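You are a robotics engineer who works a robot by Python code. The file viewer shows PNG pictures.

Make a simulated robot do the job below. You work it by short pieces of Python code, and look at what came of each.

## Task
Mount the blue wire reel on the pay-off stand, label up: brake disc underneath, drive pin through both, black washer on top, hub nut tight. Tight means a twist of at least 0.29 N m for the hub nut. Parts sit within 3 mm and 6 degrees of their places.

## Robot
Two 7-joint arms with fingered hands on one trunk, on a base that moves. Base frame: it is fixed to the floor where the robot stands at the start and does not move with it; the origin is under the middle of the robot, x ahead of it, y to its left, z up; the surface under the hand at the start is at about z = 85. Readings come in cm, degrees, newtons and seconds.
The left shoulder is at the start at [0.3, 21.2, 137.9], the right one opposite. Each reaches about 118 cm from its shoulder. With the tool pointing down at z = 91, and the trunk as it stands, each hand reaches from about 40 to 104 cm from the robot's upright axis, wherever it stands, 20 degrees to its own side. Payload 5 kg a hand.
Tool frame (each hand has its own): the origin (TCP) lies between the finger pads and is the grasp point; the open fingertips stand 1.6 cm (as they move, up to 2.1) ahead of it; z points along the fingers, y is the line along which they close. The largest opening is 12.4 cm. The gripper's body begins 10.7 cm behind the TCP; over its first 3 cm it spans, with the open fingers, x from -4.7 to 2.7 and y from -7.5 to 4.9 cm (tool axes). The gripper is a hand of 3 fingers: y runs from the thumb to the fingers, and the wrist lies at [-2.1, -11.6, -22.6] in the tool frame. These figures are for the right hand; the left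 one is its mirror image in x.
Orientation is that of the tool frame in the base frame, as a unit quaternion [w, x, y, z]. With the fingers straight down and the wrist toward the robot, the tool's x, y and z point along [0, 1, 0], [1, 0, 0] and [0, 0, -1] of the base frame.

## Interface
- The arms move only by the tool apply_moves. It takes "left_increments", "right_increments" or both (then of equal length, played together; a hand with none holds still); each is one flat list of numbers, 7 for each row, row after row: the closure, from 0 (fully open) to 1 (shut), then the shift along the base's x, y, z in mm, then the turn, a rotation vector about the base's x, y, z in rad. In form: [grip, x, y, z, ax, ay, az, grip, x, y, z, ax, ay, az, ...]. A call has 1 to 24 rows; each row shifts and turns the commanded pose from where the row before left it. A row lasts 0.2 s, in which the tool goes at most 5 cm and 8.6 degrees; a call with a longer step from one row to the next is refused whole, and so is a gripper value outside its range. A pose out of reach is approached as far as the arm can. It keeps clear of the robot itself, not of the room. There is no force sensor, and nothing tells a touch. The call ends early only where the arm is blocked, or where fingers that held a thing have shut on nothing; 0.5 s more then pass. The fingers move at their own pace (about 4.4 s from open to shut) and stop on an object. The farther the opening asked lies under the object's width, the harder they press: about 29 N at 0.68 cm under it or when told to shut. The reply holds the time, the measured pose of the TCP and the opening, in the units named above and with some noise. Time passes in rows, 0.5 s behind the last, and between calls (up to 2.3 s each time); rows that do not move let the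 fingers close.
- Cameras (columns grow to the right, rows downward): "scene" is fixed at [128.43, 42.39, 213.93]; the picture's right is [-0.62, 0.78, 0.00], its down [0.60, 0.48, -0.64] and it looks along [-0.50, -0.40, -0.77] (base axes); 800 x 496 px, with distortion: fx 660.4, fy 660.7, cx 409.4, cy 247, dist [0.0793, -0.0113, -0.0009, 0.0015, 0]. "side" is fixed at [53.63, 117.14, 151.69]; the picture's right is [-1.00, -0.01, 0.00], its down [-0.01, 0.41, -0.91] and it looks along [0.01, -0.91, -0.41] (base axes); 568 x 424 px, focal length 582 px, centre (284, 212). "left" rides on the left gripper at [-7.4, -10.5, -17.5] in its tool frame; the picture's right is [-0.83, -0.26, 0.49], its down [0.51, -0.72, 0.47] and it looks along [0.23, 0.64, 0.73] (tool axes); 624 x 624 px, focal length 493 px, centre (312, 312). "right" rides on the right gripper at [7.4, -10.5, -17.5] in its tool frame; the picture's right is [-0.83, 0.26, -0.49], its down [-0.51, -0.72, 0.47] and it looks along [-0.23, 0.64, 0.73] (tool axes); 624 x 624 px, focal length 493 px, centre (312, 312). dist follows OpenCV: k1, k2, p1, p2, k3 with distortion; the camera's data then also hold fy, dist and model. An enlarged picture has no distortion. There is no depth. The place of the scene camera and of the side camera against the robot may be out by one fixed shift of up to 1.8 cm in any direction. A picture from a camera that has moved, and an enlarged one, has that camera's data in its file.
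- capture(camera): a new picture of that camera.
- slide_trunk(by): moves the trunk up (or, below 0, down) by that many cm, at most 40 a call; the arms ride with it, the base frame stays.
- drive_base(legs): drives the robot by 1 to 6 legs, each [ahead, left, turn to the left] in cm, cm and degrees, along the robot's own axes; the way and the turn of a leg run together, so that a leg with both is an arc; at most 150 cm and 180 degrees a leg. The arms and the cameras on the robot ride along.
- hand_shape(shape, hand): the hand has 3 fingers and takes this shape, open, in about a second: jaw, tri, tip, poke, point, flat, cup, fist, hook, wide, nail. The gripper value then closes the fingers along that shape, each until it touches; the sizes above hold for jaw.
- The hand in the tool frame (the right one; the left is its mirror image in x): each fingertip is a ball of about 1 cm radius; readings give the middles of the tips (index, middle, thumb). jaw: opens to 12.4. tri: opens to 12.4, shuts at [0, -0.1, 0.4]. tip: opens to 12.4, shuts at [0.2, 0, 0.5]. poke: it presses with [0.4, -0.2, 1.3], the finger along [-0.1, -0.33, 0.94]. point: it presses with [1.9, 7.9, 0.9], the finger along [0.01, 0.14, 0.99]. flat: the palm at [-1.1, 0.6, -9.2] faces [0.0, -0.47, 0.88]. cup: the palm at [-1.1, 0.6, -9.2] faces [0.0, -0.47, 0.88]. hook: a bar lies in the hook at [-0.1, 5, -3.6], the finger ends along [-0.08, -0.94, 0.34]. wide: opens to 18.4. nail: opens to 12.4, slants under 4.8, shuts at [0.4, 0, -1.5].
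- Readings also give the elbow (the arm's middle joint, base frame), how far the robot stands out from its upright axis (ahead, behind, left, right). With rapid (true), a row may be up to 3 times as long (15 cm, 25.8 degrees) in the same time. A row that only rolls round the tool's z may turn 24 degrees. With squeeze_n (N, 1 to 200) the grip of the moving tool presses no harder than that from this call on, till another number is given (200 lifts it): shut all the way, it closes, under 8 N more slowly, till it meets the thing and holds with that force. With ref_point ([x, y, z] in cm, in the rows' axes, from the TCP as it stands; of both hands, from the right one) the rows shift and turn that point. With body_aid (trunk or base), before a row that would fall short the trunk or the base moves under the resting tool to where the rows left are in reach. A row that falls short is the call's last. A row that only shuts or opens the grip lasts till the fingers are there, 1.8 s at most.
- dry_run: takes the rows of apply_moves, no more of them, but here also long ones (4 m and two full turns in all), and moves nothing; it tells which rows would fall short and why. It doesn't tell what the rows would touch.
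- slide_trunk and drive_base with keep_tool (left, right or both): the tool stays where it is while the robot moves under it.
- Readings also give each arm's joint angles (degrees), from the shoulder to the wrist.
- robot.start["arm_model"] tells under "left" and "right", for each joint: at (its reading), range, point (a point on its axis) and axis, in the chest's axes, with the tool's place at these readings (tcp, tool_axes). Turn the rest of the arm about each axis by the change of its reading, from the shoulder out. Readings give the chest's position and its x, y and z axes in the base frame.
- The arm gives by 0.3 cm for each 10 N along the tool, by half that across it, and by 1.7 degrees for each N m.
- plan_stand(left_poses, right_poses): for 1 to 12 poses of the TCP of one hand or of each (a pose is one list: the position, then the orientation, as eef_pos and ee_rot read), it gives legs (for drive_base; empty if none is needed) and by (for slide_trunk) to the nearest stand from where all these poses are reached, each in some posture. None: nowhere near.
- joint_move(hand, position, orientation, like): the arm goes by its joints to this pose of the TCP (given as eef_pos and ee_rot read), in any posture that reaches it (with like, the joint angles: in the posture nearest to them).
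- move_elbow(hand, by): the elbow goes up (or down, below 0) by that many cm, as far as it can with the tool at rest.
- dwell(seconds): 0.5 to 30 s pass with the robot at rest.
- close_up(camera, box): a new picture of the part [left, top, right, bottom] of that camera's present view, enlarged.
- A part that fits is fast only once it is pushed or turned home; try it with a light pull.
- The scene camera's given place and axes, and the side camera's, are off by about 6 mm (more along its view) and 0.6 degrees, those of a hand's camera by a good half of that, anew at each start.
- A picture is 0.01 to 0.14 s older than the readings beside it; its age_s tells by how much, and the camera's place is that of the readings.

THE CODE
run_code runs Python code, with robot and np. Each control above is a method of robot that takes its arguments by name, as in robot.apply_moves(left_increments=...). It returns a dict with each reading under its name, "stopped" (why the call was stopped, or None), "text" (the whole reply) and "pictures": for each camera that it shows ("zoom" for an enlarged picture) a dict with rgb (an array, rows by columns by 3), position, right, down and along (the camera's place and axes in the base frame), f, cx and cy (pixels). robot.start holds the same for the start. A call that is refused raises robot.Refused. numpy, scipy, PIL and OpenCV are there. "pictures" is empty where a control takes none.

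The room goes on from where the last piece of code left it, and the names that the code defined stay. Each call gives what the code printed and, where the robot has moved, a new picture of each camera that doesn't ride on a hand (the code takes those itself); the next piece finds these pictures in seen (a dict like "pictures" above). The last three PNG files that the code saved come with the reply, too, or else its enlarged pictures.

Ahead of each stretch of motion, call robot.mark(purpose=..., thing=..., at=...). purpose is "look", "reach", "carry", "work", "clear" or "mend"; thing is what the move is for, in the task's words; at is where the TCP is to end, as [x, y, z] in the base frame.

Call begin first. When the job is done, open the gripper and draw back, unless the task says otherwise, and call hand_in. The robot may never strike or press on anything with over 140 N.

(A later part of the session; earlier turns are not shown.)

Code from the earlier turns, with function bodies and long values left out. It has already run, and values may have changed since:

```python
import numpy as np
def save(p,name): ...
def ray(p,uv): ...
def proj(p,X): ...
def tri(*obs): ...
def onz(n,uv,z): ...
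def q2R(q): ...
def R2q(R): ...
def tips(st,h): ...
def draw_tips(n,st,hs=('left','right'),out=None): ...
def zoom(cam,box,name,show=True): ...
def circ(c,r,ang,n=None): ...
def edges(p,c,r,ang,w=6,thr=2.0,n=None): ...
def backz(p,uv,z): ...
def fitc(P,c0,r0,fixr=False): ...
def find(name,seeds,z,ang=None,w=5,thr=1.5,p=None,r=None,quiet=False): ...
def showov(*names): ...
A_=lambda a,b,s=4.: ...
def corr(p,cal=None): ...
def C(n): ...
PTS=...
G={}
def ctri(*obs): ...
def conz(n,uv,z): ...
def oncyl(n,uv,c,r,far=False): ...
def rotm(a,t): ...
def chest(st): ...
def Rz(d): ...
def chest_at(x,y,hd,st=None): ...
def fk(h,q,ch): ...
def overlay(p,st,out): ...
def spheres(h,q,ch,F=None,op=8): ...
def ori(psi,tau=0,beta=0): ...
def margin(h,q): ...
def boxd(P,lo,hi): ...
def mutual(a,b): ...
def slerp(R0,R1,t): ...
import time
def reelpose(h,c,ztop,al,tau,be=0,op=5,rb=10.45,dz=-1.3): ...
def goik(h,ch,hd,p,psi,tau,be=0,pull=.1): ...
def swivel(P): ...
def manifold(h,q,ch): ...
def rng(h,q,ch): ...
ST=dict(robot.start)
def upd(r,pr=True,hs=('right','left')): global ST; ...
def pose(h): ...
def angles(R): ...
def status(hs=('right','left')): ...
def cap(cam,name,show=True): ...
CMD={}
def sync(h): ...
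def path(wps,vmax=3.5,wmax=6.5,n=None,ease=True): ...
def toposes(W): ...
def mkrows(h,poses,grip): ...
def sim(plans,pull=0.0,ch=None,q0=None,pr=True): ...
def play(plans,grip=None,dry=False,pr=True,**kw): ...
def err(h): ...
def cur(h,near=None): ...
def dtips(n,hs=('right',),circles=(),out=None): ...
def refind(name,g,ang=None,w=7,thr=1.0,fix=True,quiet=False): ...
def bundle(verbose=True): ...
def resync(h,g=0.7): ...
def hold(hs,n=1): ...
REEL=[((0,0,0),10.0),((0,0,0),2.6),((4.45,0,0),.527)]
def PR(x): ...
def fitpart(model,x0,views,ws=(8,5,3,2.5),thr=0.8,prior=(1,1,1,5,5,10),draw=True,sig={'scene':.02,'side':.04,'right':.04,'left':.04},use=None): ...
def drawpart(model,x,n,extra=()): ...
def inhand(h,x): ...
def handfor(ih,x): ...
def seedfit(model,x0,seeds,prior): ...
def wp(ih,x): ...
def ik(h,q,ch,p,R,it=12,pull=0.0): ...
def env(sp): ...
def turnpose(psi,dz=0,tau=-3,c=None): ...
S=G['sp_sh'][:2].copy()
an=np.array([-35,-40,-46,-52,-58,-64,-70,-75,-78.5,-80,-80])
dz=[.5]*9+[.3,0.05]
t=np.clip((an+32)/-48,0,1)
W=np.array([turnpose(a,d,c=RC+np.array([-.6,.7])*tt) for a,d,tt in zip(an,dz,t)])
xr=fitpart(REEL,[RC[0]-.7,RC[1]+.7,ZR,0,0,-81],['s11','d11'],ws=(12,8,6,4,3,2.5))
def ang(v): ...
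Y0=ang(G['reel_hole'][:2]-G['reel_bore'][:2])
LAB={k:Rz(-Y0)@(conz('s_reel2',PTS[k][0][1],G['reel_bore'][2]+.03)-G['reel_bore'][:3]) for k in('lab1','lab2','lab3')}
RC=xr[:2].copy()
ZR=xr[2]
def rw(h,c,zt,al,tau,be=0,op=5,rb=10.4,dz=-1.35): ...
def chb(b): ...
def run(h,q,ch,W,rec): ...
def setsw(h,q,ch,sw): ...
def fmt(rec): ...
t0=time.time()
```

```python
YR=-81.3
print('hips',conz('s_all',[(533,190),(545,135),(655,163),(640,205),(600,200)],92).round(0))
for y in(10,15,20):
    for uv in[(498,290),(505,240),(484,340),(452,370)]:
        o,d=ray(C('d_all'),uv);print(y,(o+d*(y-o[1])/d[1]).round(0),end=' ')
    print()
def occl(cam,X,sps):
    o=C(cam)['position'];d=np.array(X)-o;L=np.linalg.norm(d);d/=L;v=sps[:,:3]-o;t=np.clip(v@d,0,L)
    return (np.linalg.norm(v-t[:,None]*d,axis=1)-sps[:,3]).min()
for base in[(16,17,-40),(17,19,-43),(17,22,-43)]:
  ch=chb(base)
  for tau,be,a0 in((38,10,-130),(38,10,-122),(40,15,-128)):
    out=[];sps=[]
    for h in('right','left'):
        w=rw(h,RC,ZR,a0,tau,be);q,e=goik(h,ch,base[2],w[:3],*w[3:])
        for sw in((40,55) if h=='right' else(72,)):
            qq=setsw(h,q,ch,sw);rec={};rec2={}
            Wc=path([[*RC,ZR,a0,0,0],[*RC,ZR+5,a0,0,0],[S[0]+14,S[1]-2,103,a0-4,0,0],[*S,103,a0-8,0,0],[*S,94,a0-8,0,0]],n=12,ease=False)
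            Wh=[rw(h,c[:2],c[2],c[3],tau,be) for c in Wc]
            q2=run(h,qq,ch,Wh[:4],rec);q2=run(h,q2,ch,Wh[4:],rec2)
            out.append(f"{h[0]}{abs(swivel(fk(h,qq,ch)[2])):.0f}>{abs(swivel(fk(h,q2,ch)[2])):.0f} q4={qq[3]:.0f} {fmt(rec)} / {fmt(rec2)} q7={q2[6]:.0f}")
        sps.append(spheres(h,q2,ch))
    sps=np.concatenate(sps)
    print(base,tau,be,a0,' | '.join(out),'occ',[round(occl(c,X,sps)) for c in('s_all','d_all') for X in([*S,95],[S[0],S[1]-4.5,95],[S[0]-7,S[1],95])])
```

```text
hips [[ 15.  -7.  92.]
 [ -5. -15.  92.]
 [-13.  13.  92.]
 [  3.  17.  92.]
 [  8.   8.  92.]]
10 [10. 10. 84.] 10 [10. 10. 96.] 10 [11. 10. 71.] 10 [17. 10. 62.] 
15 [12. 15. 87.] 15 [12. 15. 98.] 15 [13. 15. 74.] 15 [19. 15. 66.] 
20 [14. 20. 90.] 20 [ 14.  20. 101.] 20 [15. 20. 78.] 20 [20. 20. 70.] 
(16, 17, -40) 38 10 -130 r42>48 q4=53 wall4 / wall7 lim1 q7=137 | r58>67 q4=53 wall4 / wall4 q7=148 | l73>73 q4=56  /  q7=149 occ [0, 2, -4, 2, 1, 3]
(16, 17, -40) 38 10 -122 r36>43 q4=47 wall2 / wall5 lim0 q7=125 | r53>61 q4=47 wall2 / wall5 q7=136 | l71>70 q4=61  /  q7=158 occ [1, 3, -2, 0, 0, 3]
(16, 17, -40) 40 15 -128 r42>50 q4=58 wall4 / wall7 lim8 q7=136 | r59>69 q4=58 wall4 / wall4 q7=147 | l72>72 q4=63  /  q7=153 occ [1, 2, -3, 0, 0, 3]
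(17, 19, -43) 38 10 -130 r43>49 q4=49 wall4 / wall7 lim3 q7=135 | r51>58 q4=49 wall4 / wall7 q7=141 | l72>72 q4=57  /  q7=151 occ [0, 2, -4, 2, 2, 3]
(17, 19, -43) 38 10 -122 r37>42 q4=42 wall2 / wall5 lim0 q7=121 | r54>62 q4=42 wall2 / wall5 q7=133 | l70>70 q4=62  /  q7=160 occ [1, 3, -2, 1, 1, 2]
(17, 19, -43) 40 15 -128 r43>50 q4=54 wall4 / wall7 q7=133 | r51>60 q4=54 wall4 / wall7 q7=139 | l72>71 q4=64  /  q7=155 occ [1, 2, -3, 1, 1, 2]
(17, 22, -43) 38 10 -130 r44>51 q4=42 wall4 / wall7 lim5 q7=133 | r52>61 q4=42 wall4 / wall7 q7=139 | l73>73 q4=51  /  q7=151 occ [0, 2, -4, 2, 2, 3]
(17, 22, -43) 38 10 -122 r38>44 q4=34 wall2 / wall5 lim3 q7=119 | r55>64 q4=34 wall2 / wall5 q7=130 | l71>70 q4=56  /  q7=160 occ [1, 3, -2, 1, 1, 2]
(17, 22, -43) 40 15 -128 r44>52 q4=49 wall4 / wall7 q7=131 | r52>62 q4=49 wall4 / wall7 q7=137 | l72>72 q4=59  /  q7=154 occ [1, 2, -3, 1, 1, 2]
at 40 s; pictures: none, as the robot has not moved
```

```python
TAU,BE,A0=39,11,-130
c0=cur('right')
hov=rw('right',RC,ZR+4.2,A0,TAU,BE,rb=10.8)
mid=rw('right',RC,ZR+4.8,-108,14,4,op=7,rb=10.0)
W=path([c0,c0+[0,0,3.6,0,0,0],mid,hov]);pl={'right':toposes(W)}
q=sim(pl)
def finger_r(h,w,op):
    s=1 if h=='right' else -1;R=ori(*w[3:6])
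    return w[:3]+np.array([[.85*s,op/2+1,.5],[-1.6*s,op/2+1,.5],[0,-op/2-1.05,.35],[-1.6*s,op/2+3.7,-5],[.85*s,op/2+3.7,-5]])@R.T
ops=np.where(W[:,2]>95.5,5,8.8);ops[np.argmax(W[:,2]>95.5):]=5
for w,o in zip(W,ops):
    T=finger_r('right',w,8.8);print(w.round(1),'tipz',T[:3,2].min().round(1),'ymin',(T[:,1].min()-1.2).round(1))
r=play(pl,dry=True)
```

```text
sim {'rwall': 3.5, 'rtable': 13.2, 'rstand': 6.2, 'rlim': 7.4, 'r-err': -0.0} {'right': ([49.0, 5.0, 35.0, 80.0, -20.0, -106.0, 90.0], 20)}
[ 88.7 -42.9  93.5 -80.   -3.   -0. ] tipz 92.9 ymin -52.1
[ 88.7 -42.9  95.4 -80.   -3.   -0. ] tipz 94.8 ymin -52.1
[ 88.6 -42.9  96.3 -80.8  -2.6   0.1] tipz 95.7 ymin -52.1
[ 88.3 -42.8  97.  -85.   -0.3   0.6] tipz 96.5 ymin -52.2
[ 87.7 -42.7  97.5 -92.    3.6   1.5] tipz 96.7 ymin -52.3
[ 87.  -42.6  97.9 -99.4   8.    2.5] tipz 96.5 ymin -52.5
[  86.4  -42.5   98.  -105.7   12.2    3.6] tipz 96.3 ymin -52.5
[  85.8  -42.5   98.1 -110.4   16.1    4.5] tipz 96.0 ymin -52.5
[  85.1  -42.6   98.2 -115.1   20.4    5.7] tipz 95.7 ymin -52.5
[  84.3  -42.7   98.3 -119.7   25.4    7.1] tipz 95.3 ymin -52.5
[  83.5  -42.9   98.3 -123.9   30.4    8.5] tipz 95.0 ymin -52.5
[  82.8  -43.1   98.3 -126.9   34.5    9.7] tipz 94.7 ymin -52.4
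[  82.4  -43.2   98.3 -128.9   37.2   10.5] tipz 94.5 ymin -52.4
[  82.1  -43.3   98.3 -130.    39.    11. ] tipz 94.3 ymin -52.4
every row is in reach
right fingertips at the last pose, as now bent (base frame): [[80.8, -47.1, 94.8], [79.0, -45.6, 94.3], [84.6, -39.4, 101.5]]
at 40 s; pictures: scene, side
```

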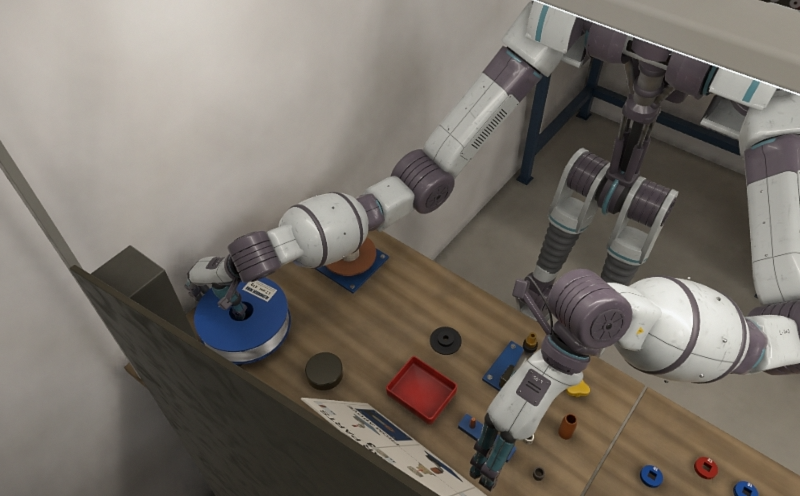

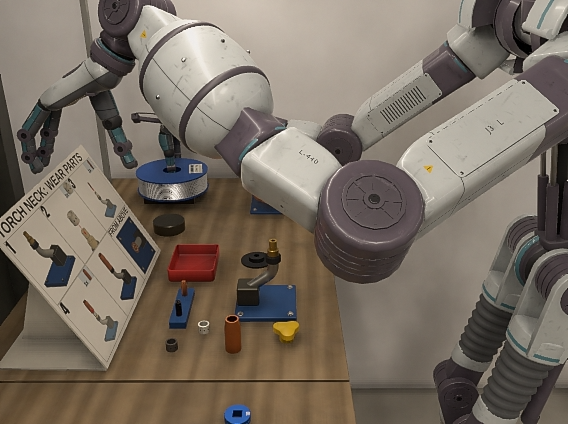

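```python
hov=rw('right',RC,ZR+5,A0,TAU,BE,rb=9.5)
mid=rw('right',RC,ZR+5.2,-108,14,4,op=7,rb=8.6)
up=c0+[0,0,3.9,0,0,0]
Wo=path([up,mid,hov])
B0=np.array([6.48,9.8,0]);B1=np.array([16,20,-43.])
def arc(B0,leg,n):
    b=np.array(B0,float);out=[]
    for i in range(n):
        b=b+np.r_[(Rz(b[2]+leg[2]/n/2)@[leg[0]/n,leg[1]/n,0])[:2],leg[2]/n];out.append(b)
    return out
def leg_for(B0,B1):
    th=B1[2]-B0[2];d=Rz(-B0[2]-th/2)@np.r_[np.array(B1[:2])-B0[:2],0];return [*(d[:2]/np.sinc(th/360)).tolist(),float(th)]
LEG=leg_for(B0,B1);print(LEG,arc(B0,LEG,10)[-1])
ch=chest(ST);q0=run('right',np.array(ST['right_joint angles']),ch,[up],{})
def carryW(h,a0=None):
    a0=A0 if a0 is None else a0
    Wc=path([[*RC,ZR,a0,0,0],[*RC,ZR+5,a0,0,0],[S[0]+14,S[1]-2,103,a0-4,0,0],[*S,103,a0-8,0,0],[*S,94,a0-8,0,0]],n=16,ease=False)
    return [rw(h,c[:2],c[2],c[3],TAU,BE) for c in Wc]
sw_=lambda h,q,ch:round(swivel(fk(h,q,ch)[2]))
for sw in(40,52,60,70):
    q=setsw('right',q0,ch,sw);rec={};dz=fk('right',q,ch)[2][3]-fk('right',q0,ch)[2][3];s0=sw_('right',q,ch)
    q=run('right',q,ch,Wo,rec);s1=sw_('right',q,ch);rec2={}
    for b in arc(B0,LEG,12): q=run('right',q,chb(b),[hov],rec2)
    s2=sw_('right',q,chb(B1));rec3={};qq=run('right',q,chb(B1),carryW('right'),rec3)
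    print(s0,dz.round(1),fmt(rec),'>',s1,fmt(rec2),'>',s2,q.round(),fmt(rec3),sw_('right',qq,chb(B1)))
ql=np.array(ST['left_joint angles']);p,R,_,_=fk('left',ql,chb(B1));l0=np.r_[p,angles(R)];print(l0)
print('mutual',mutual(spheres('left',ql,chb(B1),op=12),spheres('right',q,chb(B1),op=5)))
Wl=path([l0,rw('left',RC,ZR+7,A0-10,TAU-5,BE,rb=13),rw('left',RC,ZR,A0,TAU,BE,rb=12)]);rec={}
q1=run('left',ql,chb(B1),Wl,rec);rec3={};q2=run('left',q1,chb(B1),carryW('left'),rec3);print(sw_('left',q1,chb(B1)),q1.round(),fmt(rec),sw_('left',q2,chb(B1)),fmt(rec3))
```

```text
[5.241406153065789, 13.289032630149157, -43.0] [ 16.002  20.002 -43.   ]
-39 [ -1.6 -10.9   4.5] wall4 stand9 lim3 > -13 wall4 lim8 > -10 [ 64.  -5. -15.  48.  10. -94. 102.] wall4 lim0 -40
-54 [ -1.6 -14.9   8.4] wall4 lim6 > -32 wall4 > -27 [ 67.   1. -30.  48.  26. -92. 109.] wall4 lim0 -40
-62 [ -1.4 -16.4  10.6] wall4 lim8 > -43 wall4 > -35 [ 68.   4. -38.  48.  33. -90. 112.] wall4 lim0 -40
-69 [ -1.1 -17.6  12.9] wall1 > -54 wall3 > -44 [ 71.   6. -46.  48.  41. -88. 115.] wall4 lim6 -50
[ 87.672 -21.257 119.202 -42.99    0.039  -0.003]
mutual 15.557499012770261
33 [ 61.  14. -30.  55.  31. -90. 108.] torch6 board8 36 torch-4 lim0
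at 40 s; pictures: none, as the robot has not moved
```

```python
play({'right':toposes(path([c0,up],n=3))},pr=False)
robot.mark(purpose='reach',thing='blue wire reel',at=rw('right',RC,ZR,A0,TAU,BE)[:3].tolist())
r=upd(robot.move_elbow(hand='right',by=8),hs=('right',));print(err('right'))
pl={'right':toposes(Wo)};q=sim(pl)
if env(spheres('right',q['right'],chest(ST)))['wall']>3:
    play(pl,grip=1-5/18.4)
```

```text
["right joints allow a turn about the tool's z of: [50.0, -150.0]"]
t 43.4 base [6.48, 9.72, 0.1] out [89.7, 26.0, 55.3, 61.9] chest [5.24, 9.87, 138.02]
right [ 88.42 -42.87  95.87] [-80.36  -3.11   0.08] w 8.65 tips [[0.83, 5.3, 0.42], [-1.55, 5.41, 0.47], [0.11, -5.49, 0.29]] q [ 57.   34.6 -36.5  64.2   8.6 -96.8  86.4] elb [40.33, -36.57, 114.17] sw -51 {'wall': 4.1, 'stand': 11.0}
(array([-0.24,  0.06, -0.17]), array([-0.1 , -0.1 , -0.36]))
sim {'rwall': 4.4, 'rstand': 10.8, 'rlim': 4.9, 'r-err': -0.0} {'right': ([42.0, 32.0, -1.0, 80.0, 25.0, -106.0, 123.0], -27)}
["right joints allow a turn about the tool's z of: [60.0, -110.0]"]
t 47.1 base [6.48, 9.72, 0.1] out [89.7, 26.0, 55.3, 61.2] chest [5.24, 9.87, 138.02]
right [ 82.94 -42.26  99.03] [-130.26   39.11   10.93] w 4.95 tips [[0.88, 3.41, 0.48], [-1.48, 3.47, 0.4], [0.02, -3.66, 0.23]] q [  41.7   32.4   -1.6   79.8   25.4 -105.2  123.7] elb [33.69, -36.75, 107.03] sw -28 {'wall': 4.5, 'stand': 10.7}
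 err right [-0.01  0.06 -0.12] [ 0.12 -0.01 -0.24]
at 47 s; pictures: scene, side
```

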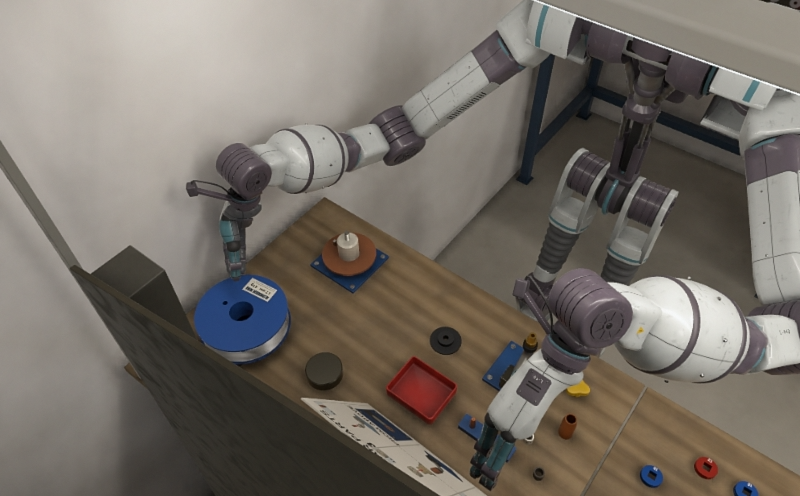

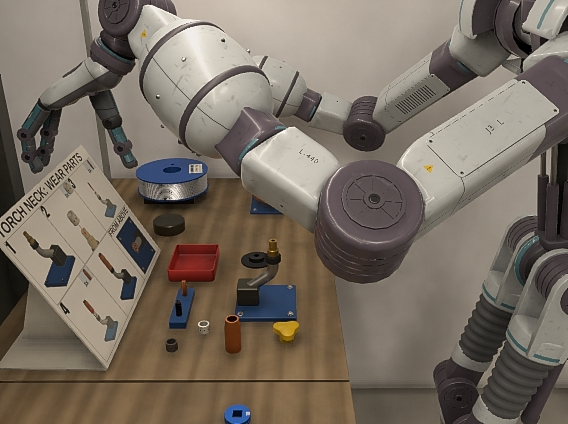

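```python
cap('right','r12');zoom('side',[120,135,220,215],'d12',False);zoom('scene',[170,265,310,375],'s12',False)
xr=fitpart(REEL,[*RC,ZR,0,0,YR],['s12','d12'],ws=(5,3,2.5),draw=False);drawpart(REEL,xr,'r12')
RC=xr[:2].copy();ZR=xr[2];YR=xr[5]
r=upd(robot.drive_base(legs=[[round(v,1) for v in LEG]],keep_tool='right'));print(r['text'].split('\n')[0],err('right'))
```

```text
fit [ 87.62 -36.97  93.12  -0.06   0.01 -80.99] [('s12', 0, 75, 0.012), ('s12', 1, 90, 0.0), ('s12', 2, 24, 0.011), ('d12', 0, 88, 0.013), ('d12', 1, 90, 0.001), ('d12', 2, 24, 0.002)]
t 53.8 base [16.39, 19.65, -43.5] out [95.8, 26.0, 55.4, 28.5] chest [15.24, 21.01, 138.12]
right [ 82.42 -43.16  99.02] [-130.81   39.03   10.77] w 4.95 tips [[0.88, 3.41, 0.48], [-1.48, 3.47, 0.4], [0.02, -3.66, 0.23]] q [ 65.9  -0.6 -25.7  47.6  21.  -92.3 106.6] elb [34.45, -23.46, 116.23] sw -22 {'wall': 3.9}
left [ 87.42 -21.92 119.35] [-43.33   0.11   0.05] w 12.36 tips [[-0.87, 7.08, 0.45], [1.59, 7.09, 0.52], [0.05, -7.11, 0.16]] q [ 69.4  33.7 -43.4  93.5  41.4 -91.   37.2] elb [75.25, 26.6, 121.32] sw 53 {}
time: 53.8 (array([-0.53, -0.84, -0.13]), array([ 0.17,  0.16, -0.81]))
at 54 s; pictures: scene, side, r12.png
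```

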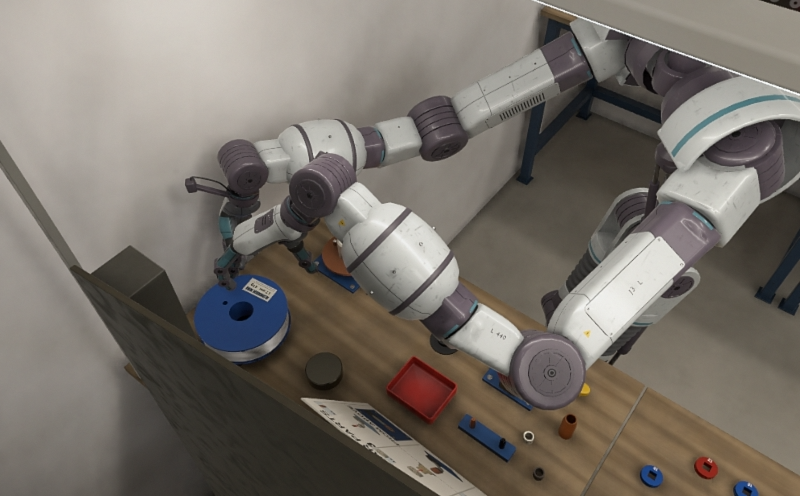

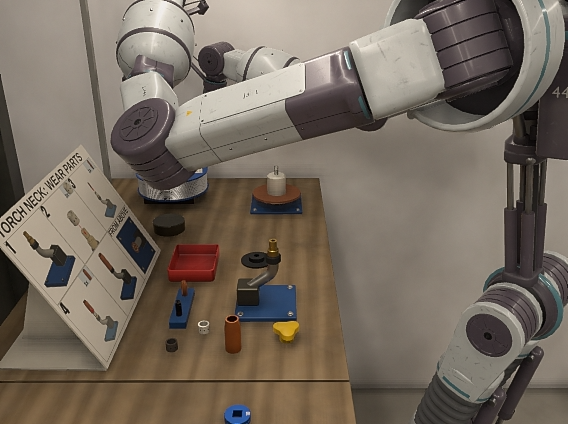

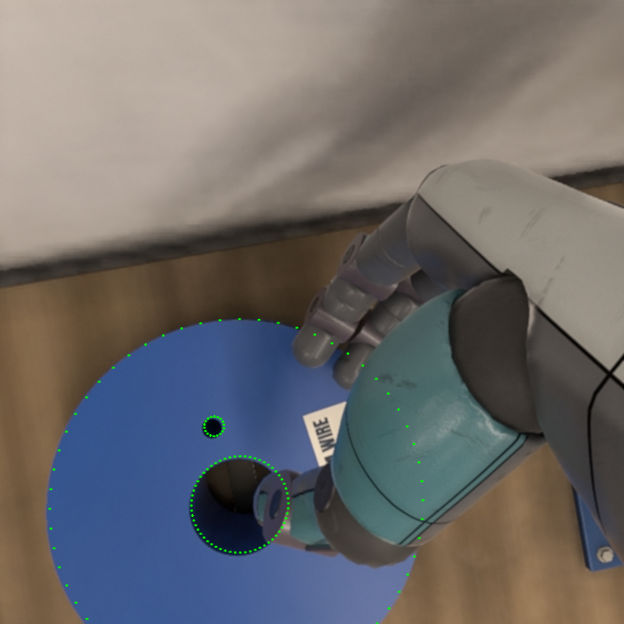

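```python
cap('left','l13');cap('right','r13',False)
ch=chest(ST);sync('left');sync('right');l0=cur('left');r0=cur('right')
Wl=path([l0,rw('left',RC,ZR+11,A0-22,TAU-12,BE*.7,rb=13),rw('left',RC,ZR+5,A0,TAU,BE,rb=11.7)])
for h,W,sws in(('left',Wl,(70,80,90,100)),('right',[r0],(40,48,56))):
    q0=np.array(ST[h+'_joint angles'])
    for sw in sws:
        q=setsw(h,q0,ch,sw);rec={};dz=fk(h,q,ch)[2][3]-fk(h,q0,ch)[2][3];s0=sw_(h,q,ch)
        q=run(h,q,ch,W,rec);s1=sw_(h,q,ch);rec3={};qq=run(h,q,ch,carryW(h),rec3)
        print(h,s0,dz.round(1),fmt(rec),'>',s1,q.round(),fmt(rec3),'lim',round(rec3['lim']),'torch',round(rec3['torch']),sw_(h,qq,ch),'occ',[round(occl(c,X,spheres(h,qq,ch)[:-7])) for c in('s_all','d_all') for X in([*S,95],[S[0],S[1],88])])
sim({'left':toposes(Wl)})
```

```text
left 67 [2.4 3.  6.5] board9 > 50 [ 68.  21. -47.  58.  47. -89. 116.] torch1 lim8 lim 8 torch 1 50 occ [1, 3, -6, -3]
left 80 [ 3.5  4.7 13.2]  > 68 [ 75.  26. -66.  58.  62. -81. 121.]  lim 20 torch 10 69 occ [1, 3, 0, 3]
left 92 [ 3.5  5.3 19.9]  > 86 [ 84.  28. -85.  58.  77. -73. 124.]  lim 16 torch 19 86 occ [1, 3, 7, 10]
left 98 [ 3.1  5.2 23.2]  > 94 [ 89.  28. -94.  58.  84. -69. 125.]  lim 14 torch 22 95 occ [1, 3, 9, 13]
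right -39 [-1.8 -3.4  2.2] wall4 > -39 [ 69.   5. -41.  48.  36. -89. 113.] wall4 lim2 lim 2 torch 43 -44 occ [18, 22, 19, 24]
right -47 [-2.5 -5.   3.7] wall4 > -47 [ 72.   7. -49.  48.  44. -87. 115.] wall4 lim9 lim 9 torch 45 -54 occ [18, 22, 19, 24]
right -56 [-3.  -6.3  5.4] wall4 > -56 [ 74.   9. -57.  48.  51. -84. 118.] wall4 lim 15 torch 47 -64 occ [18, 22, 19, 24]
sim {'lwall': 14.8, 'ltorch': 7.1, 'lboard': 9.7, 'lback': 14.2, 'l-err': -0.0, 'mut': 9.3} {'left': ([62.0, 15.0, -29.0, 58.0, 32.0, -94.0, 109.0], 33)}
at 54 s; pictures: l13.png
```

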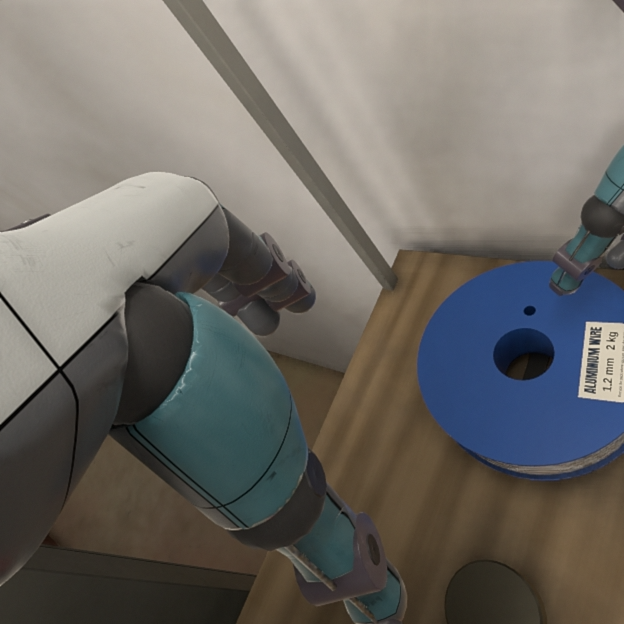

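```python
robot.mark(purpose='reach',thing='blue wire reel',at=rw('left',RC,ZR,A0,TAU,BE)[:3].tolist())
r=upd(robot.move_elbow(hand='left',by=18),False)
r=upd(robot.move_elbow(hand='right',by=5.3))
zoom('left',[394,250,624,480],'l13z',False)
sync('left');sync('right');l0=cur('left');r0=cur('right')
Wl=path([l0,rw('left',RC,ZR+11,A0-22,TAU-12,BE*.7,rb=13),rw('left',RC,ZR+4,A0,TAU,BE,rb=11.7)])
Wr=path([r0,rw('right',RC,ZR+4,A0,TAU,BE,rb=11.5)],n=len(Wl))
pl={'left':toposes(Wl),'right':toposes(Wr)};sim(pl);r=play(pl,dry=True)
if 'every row' in r['text']:
    play(pl,grip={'left':1-5/12.4,'right':None})
    zoom('left',[200,200,624,624],'l14');zoom('right',[0,200,424,624],'r14')
    for n in('l14','r14'): drawpart(REEL,xr,n)
```

```text
t 57.3 base [16.38, 19.65, -43.6] out [95.8, 26.0, 60.3, 35.2] chest [15.18, 20.87, 138.16]
right [ 82.4  -43.13  99.16] [-130.85   39.07   10.77] w 4.95 tips [[0.88, 3.41, 0.48], [-1.48, 3.47, 0.4], [0.02, -3.66, 0.23]] q [ 73.9   8.7 -55.7  47.6  49.8 -84.6 117.5] elb [31.62, -29.94, 121.36] sw -54 {'wall': 3.7}
left [ 87.36 -21.63 119.32] [-43.48   0.     0.  ] w 12.36 tips [[-0.87, 7.08, 0.45], [1.59, 7.09, 0.52], [0.05, -7.11, 0.16]] q [ 96.7  44.  -85.3  93.4  61.4 -71.1  53.1] elb [79.2, 31.89, 138.19] sw 87 {}
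sim {'lwall': 14.9, 'lboard': 9.3, 'lback': 13.2, 'l-err': -0.0, 'rwall': 2.9, 'r-err': -0.0, 'mut': 10.5} {'left': ([79.0, 27.0, -76.0, 58.0, 70.0, -76.0, 123.0], 78), 'right': ([73.0, 10.0, -56.0, 48.0, 50.0, -84.0, 116.0], -54)}
every row is in reach
left fingertips at the last pose, as now bent (base frame): [[98.2, -27.0, 93.6], [96.3, -25.5, 93.1], [89.2, -33.8, 102.4]]
right fingertips at the last pose, as now bent (base frame): [[81.3, -46.4, 95.8], [79.5, -45.1, 95.3], [83.4, -41.3, 100.1]]
["left joints allow a turn about the tool's z of: [80.0, -40.0]", "right joints allow a turn about the tool's z of: [20.0, -90.0]"]
t 62.3 base [16.38, 19.65, -43.6] out [95.9, 26.0, 48.6, 35.6] chest [15.18, 20.87, 138.17]
left [ 93.47 -29.91  98.14] [ 49.92  38.93 -11.1 ] w 5.01 tips [[-0.76, 3.4, 0.54], [1.48, 3.45, 0.52], [0.01, -3.55, 0.32]] q [ 79.7  27.1 -76.7  57.1  70.2 -76.  122.5] elb [74.85, 19.24, 125.8] sw 78 {'board': 9.3}
right [ 81.86 -43.79  98.17] [-129.83   39.1    10.81] w 4.95 tips [[0.88, 3.41, 0.48], [-1.48, 3.47, 0.4], [0.02, -3.66, 0.23]] q [ 73.2   9.2 -55.5  47.2  49.7 -83.8 115.6] elb [31.18, -29.93, 120.88] sw -54 {'wall': 2.9}
 err left [-0.02 -0.15 -0.01] [-0.01 -0.12 -0.06]
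 err right [0.19 0.06 0.02] [0.19 0.08 0.19]
at 62 s; pictures: scene, side, l14.png, r14.png
```

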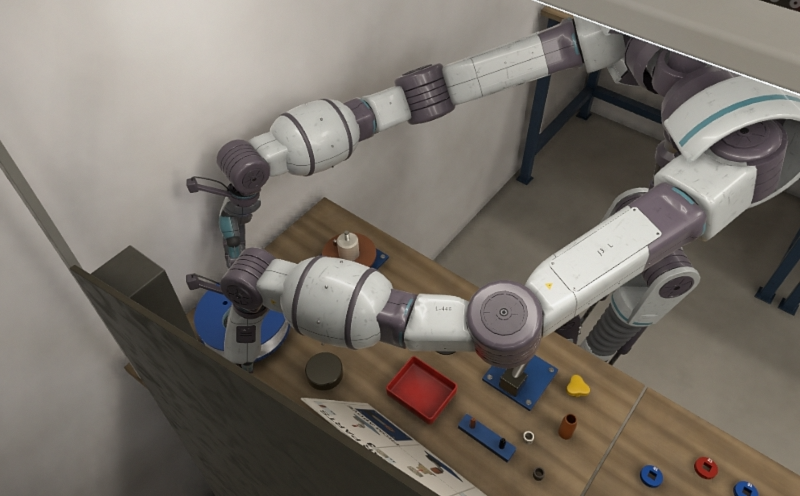

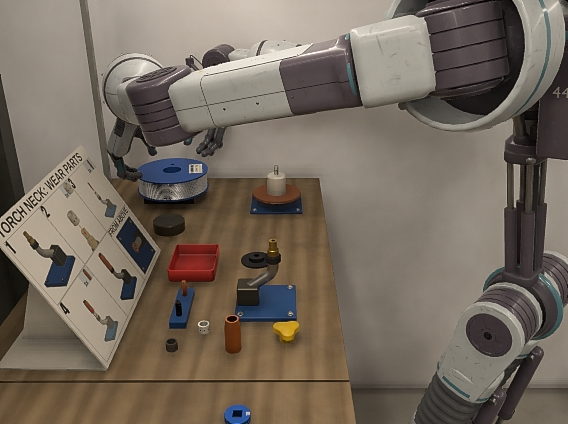

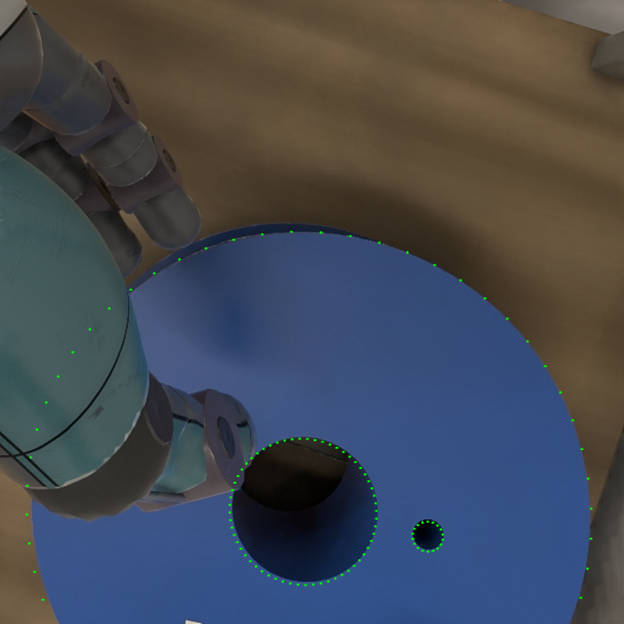

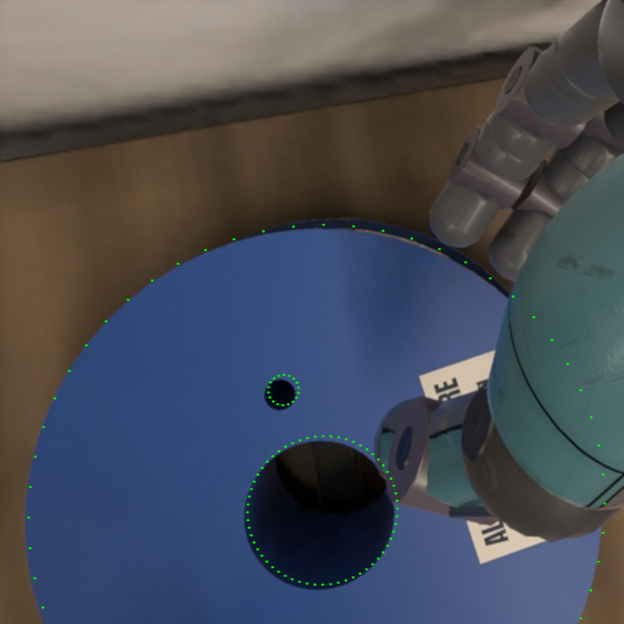

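```python
HB={'left':0,'right':BE};HO={'left':0.,'right':.4}
def gw(h,c,zt,al,rb):
    w=rw(h,c,zt,al,TAU,HB[h],rb=rb,dz=-1.6);w[:2]+=HO[h]*np.array([np.cos(np.radians(al-90)),np.sin(np.radians(al-90))]);return w
for h in('left','right'): resync(h,.5)
pl={h:toposes(path([cur(h),gw(h,RC,ZR+1.2,A0,11.6),gw(h,RC,ZR,A0,11.3),gw(h,RC,ZR,A0,10.6)],n=8)) for h in('left','right')}
sim(pl)
play(pl)
zoom('left',[200,200,624,624],'l15');zoom('right',[0,200,424,624],'r15');zoom('side',[105,135,235,215],'d15')
dtips('d15',('left','right'));dtips('l15',('left',));dtips('r15')
for h in('left','right'): print(h,[(np.linalg.norm(t[:2]-RC).round(2),(ZR-t[2]).round(2)) for t in tips(ST,h)])
```

```text
sim {'ltable': 12.3, 'lboard': 8.7, 'lback': 12.4, 'l-err': -0.0, 'rwall': 2.9, 'rtable': 11.9, 'rstand': 13.2, 'r-err': -0.0, 'mut': 11.7} {'left': ([80.0, 16.0, -76.0, 35.0, 76.0, -82.0, 111.0], 77), 'right': ([71.0, 8.0, -56.0, 46.0, 49.0, -81.0, 116.0], -54)}
["left joints allow a turn about the tool's z of: [140.0, -10.0]", "right joints allow a turn about the tool's z of: [20.0, -90.0]"]
t 64.4 base [16.38, 19.65, -43.5] out [99.5, 26.0, 39.8, 34.9] chest [15.22, 20.87, 138.09]
left [ 93.39 -30.83  93.95] [50.02 38.84 -0.21] w 5.09 tips [[-0.8, 3.53, 0.56], [1.51, 3.6, 0.46], [0.01, -3.55, 0.32]] q [ 80.4  16.5 -75.4  35.4  74.7 -81.9 111.1] elb [70.9, 11.42, 125.18] sw 76 {'board': 8.9}
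right [ 81.84 -43.03  93.87] [-129.76   38.81   10.8 ] w 4.97 tips [[0.78, 3.51, 0.48], [-1.48, 3.65, 0.54], [0.02, -3.66, 0.23]] q [ 71.5   8.5 -57.1  45.8  49.5 -80.5 115.9] elb [31.31, -29.07, 119.07] sw -55 {'wall': 3.9, 'table': 11.8}
 err left [ 0.22  0.1  -0.16] [-0.01 -0.27  0.02]
 err right [-0.1  -0.13 -0.03] [-0.01  0.27  0.21]
left [(np.float64(10.89), np.float64(1.82)), (np.float64(10.97), np.float64(1.79)), (np.float64(5.47), np.float64(-2.8))]
right [(np.float64(10.81), np.float64(1.64)), (np.float64(10.97), np.float64(2.19)), (np.float64(5.44), np.float64(-2.83))]
at 64 s; pictures: scene, side, d15.png, l15.png, r15.png
```

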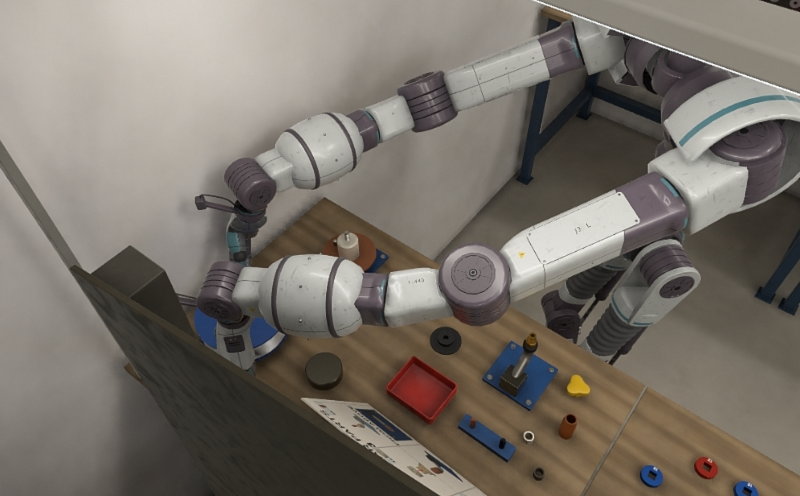

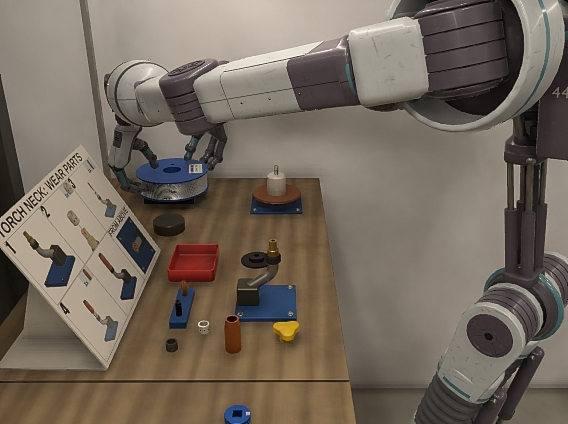

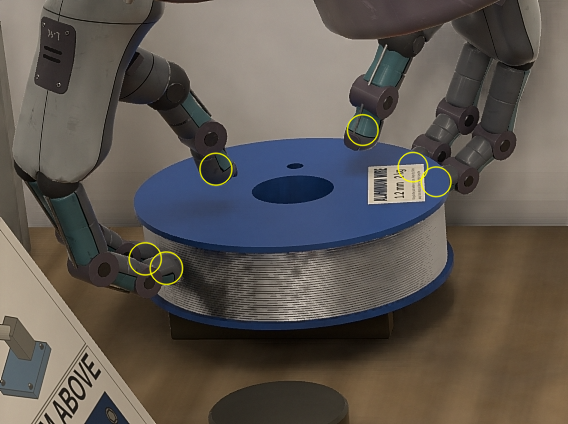

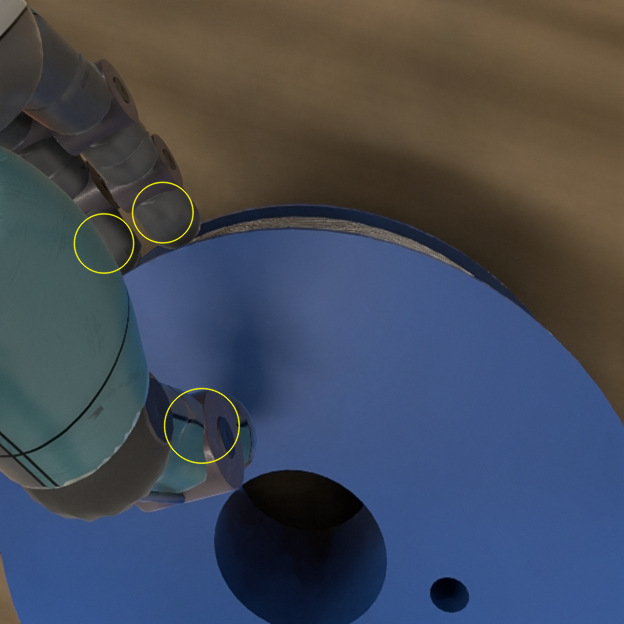

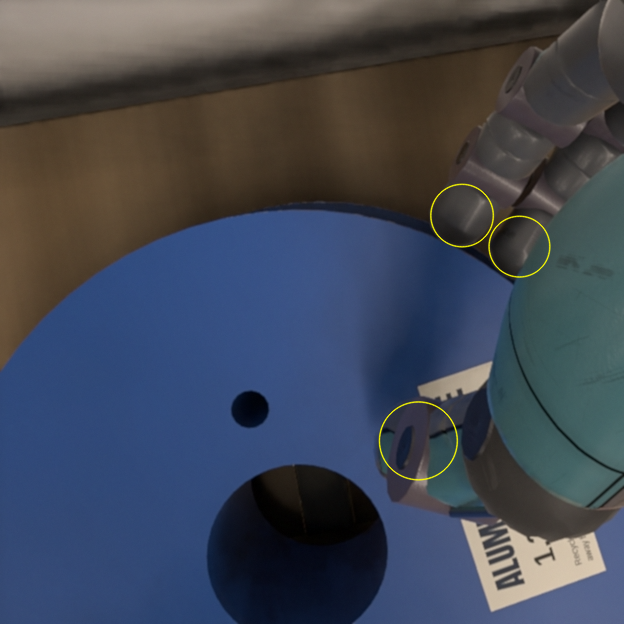

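```python
def two(c,zt,al,rb): return {h:gw(h,c,zt,al,rb) for h in('left','right')}
def twoplan(Wc): return {h:toposes([gw(h,c[:2],c[2],c[3],c[4]) for c in Wc]) for h in('left','right')}
def report(x):
    for h in('left','right'):
        a=np.radians(angles(CMD[h][1])[0]);e=err(h)[0]
        print(h,'tips r,depth',[(float(np.linalg.norm(t[:2]-x[:2]).round(2)),float((x[2]-t[2]).round(2))) for t in tips(ST,h)[:2]],'arm defl radial %.2f z %.2f'%(e[0]*np.cos(a)+e[1]*np.sin(a),e[2]))
play(twoplan([[*RC,ZR+dz,A0,rb] for rb,dz in((10.3,.05),(10.05,.1),(9.85,.12),(9.7,.12))]),squeeze_n=200)
zoom('left',[200,200,624,624],'l15');zoom('right',[0,200,424,624],'r15');zoom('side',[105,135,235,215],'d15')
x=fitpart(REEL,xr,['l15','r15','d15'],ws=(6,4,3,2.5),draw=False);report(x)
dtips('d15',('left','right'));dtips('l15',('left',));dtips('r15')
```

```text
["left joints allow a turn about the tool's z of: [140.0, -10.0]", "right joints allow a turn about the tool's z of: [20.0, -90.0]"]
t 65.7 base [16.39, 19.64, -43.6] out [99.6, 26.0, 39.3, 34.7] chest [15.23, 20.88, 138.09]
left [ 93.26 -31.1   94.27] [50.01 38.15  0.03] w 5.34 tips [[-0.77, 3.59, 0.45], [1.54, 3.79, 0.44], [0.01, -3.55, 0.32]] q [ 80.7  15.9 -75.6  34.9  74.1 -82.5 111.5] elb [71.27, 10.75, 125.74] sw 76 {'board': 9.4}
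right [ 82.18 -42.93  94.09] [-130.08   38.09   11.06] w 5.26 tips [[0.92, 3.55, 0.5], [-1.59, 3.8, 0.43], [0.0, -3.6, 0.4]] q [ 71.7   8.2 -57.4  46.   48.6 -80.8 116.9] elb [31.25, -28.98, 119.29] sw -55 {'wall': 4.1}
 err left [0.67 0.52 0.04] [ 0.67 -0.52  0.01]
 err right [-0.34 -0.72  0.07] [-0.72  0.52 -0.26]
fit [ 87.6  -36.91  93.15   0.02  -0.04 -80.87] [('l15', 0, 14, 0.023), ('l15', 1, 8, 0.031), ('l15', 2, 2, 0.055), ('r15', 0, 22, 0.032), ('r15', 1, 71, 0.011), ('r15', 2, 24, 0.007), ('d15', 0, 80, 0.001), ('d15', 1, 90, 0.001), ('d15', 2, 24, 0.0)]
left tips r,depth [(10.73, 1.45), (10.84, 1.57)] arm defl radial 0.83 z 0.04
right tips r,depth [(10.64, 1.42), (10.9, 2.0)] arm defl radial 0.77 z 0.07
at 66 s; pictures: scene, side, d15.png, l15.png, r15.png
```

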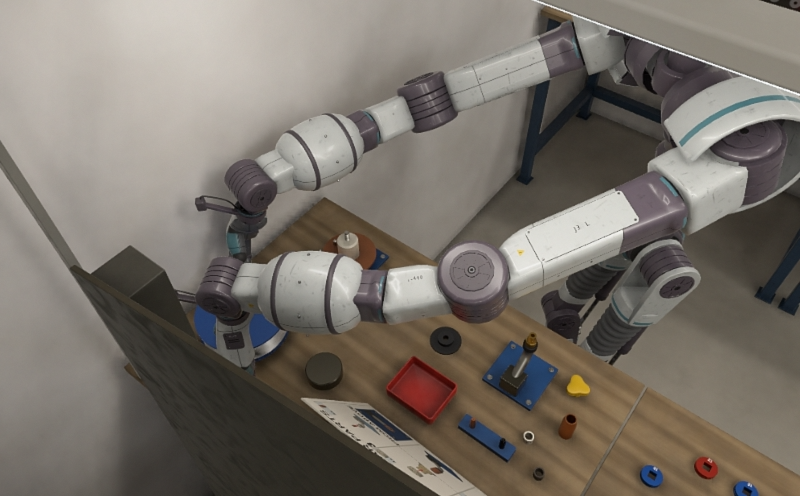

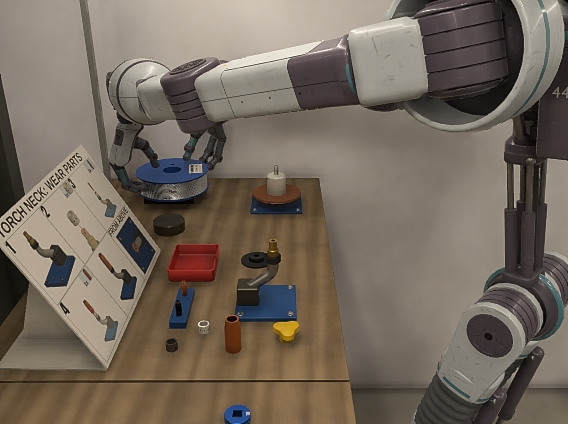

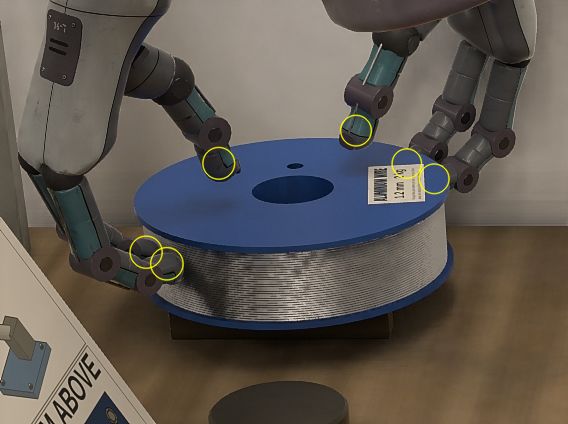

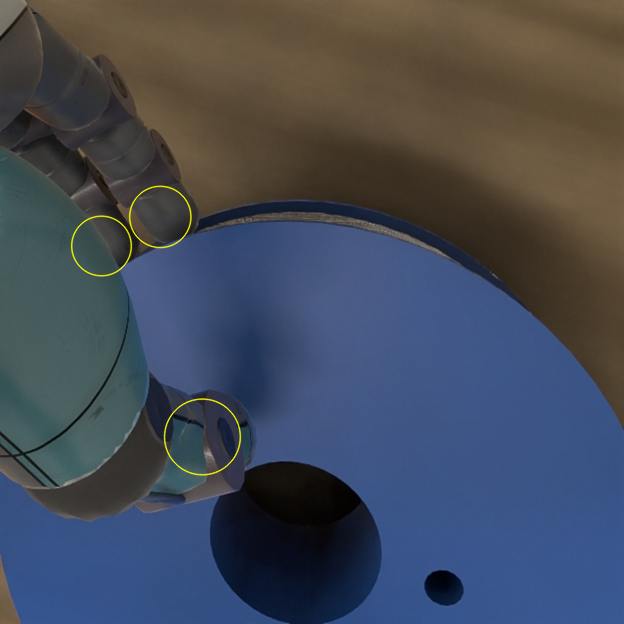

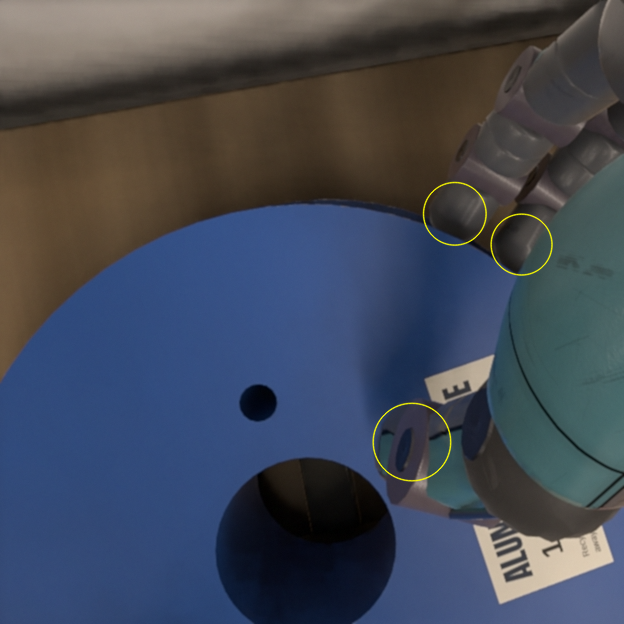

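```python
robot.mark(purpose='carry',thing='blue wire reel',at=gw('right',S,93.9,A0-8.7,9.7)[:3].tolist())
RB=9.7
play(twoplan([[*RC,ZR+dz,A0,RB] for dz in(.35,.7,1.2,1.7,2.1)]))
zoom('left',[200,200,624,624],'l16');zoom('right',[0,200,424,624],'r16');zoom('side',[105,130,235,210],'d16')
x=fitpart(REEL,xr+[0,0,1.6,0,0,0],['d16'],ws=(10,6,4,3,2.5),draw=False,prior=(.3,.05,1,5,5,5))
x=fitpart(REEL,x,['r16','d16'],ws=(6,4,3,2.5));report(x);drawpart(REEL,x,'l16')
```

```text
["left joints allow a turn about the tool's z of: [150.0, -10.0]", "right joints allow a turn about the tool's z of: [20.0, -90.0]"]
t 67.2 base [16.39, 19.64, -43.6] out [99.7, 26.0, 40.2, 35.0] chest [15.29, 20.8, 138.13]
left [ 93.33 -30.98  95.94] [50.17 37.99  0.02] w 5.14 tips [[-0.92, 3.39, 0.51], [1.49, 3.74, 0.48], [0.01, -3.55, 0.32]] q [ 81.8  17.  -76.9  37.   75.4 -83.5 112.7] elb [71.81, 11.65, 126.71] sw 77 {'board': 10.0}
right [ 82.26 -43.1   95.8 ] [-130.13   37.93   11.25] w 5.15 tips [[0.89, 3.45, 0.47], [-1.59, 3.75, 0.49], [0.0, -3.6, 0.4]] q [ 72.3   8.5 -57.   46.9  48.6 -82.2 117.1] elb [31.65, -29.21, 120.05] sw -55 {'wall': 3.8}
 err left [ 0.74  0.64 -0.27] [ 0.78 -0.63  0.17]
 err right [-0.26 -0.89 -0.2 ] [-0.96  0.49 -0.34]
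fit [ 87.   -33.57  96.16   1.44  -4.11 -79.8 ] [('d16', 0, 11, 0.04), ('d16', 1, 6, 0.061), ('d16', 2, 7, 0.023)]
fit [ 87.02 -33.66  96.12   1.38  -4.24 -79.71] [('r16', 1, 3, 0.019), ('r16', 2, 5, 0.022), ('d16', 0, 13, 0.032), ('d16', 1, 7, 0.055), ('d16', 2, 8, 0.016)]
left tips r,depth [(9.38, 2.67), (8.91, 2.86)] arm defl radial 0.97 z -0.27
right tips r,depth [(13.27, 2.59), (13.02, 3.27)] arm defl radial 0.85 z -0.20
at 67 s; pictures: scene, side, r16.png, d16.png, l16.png
```

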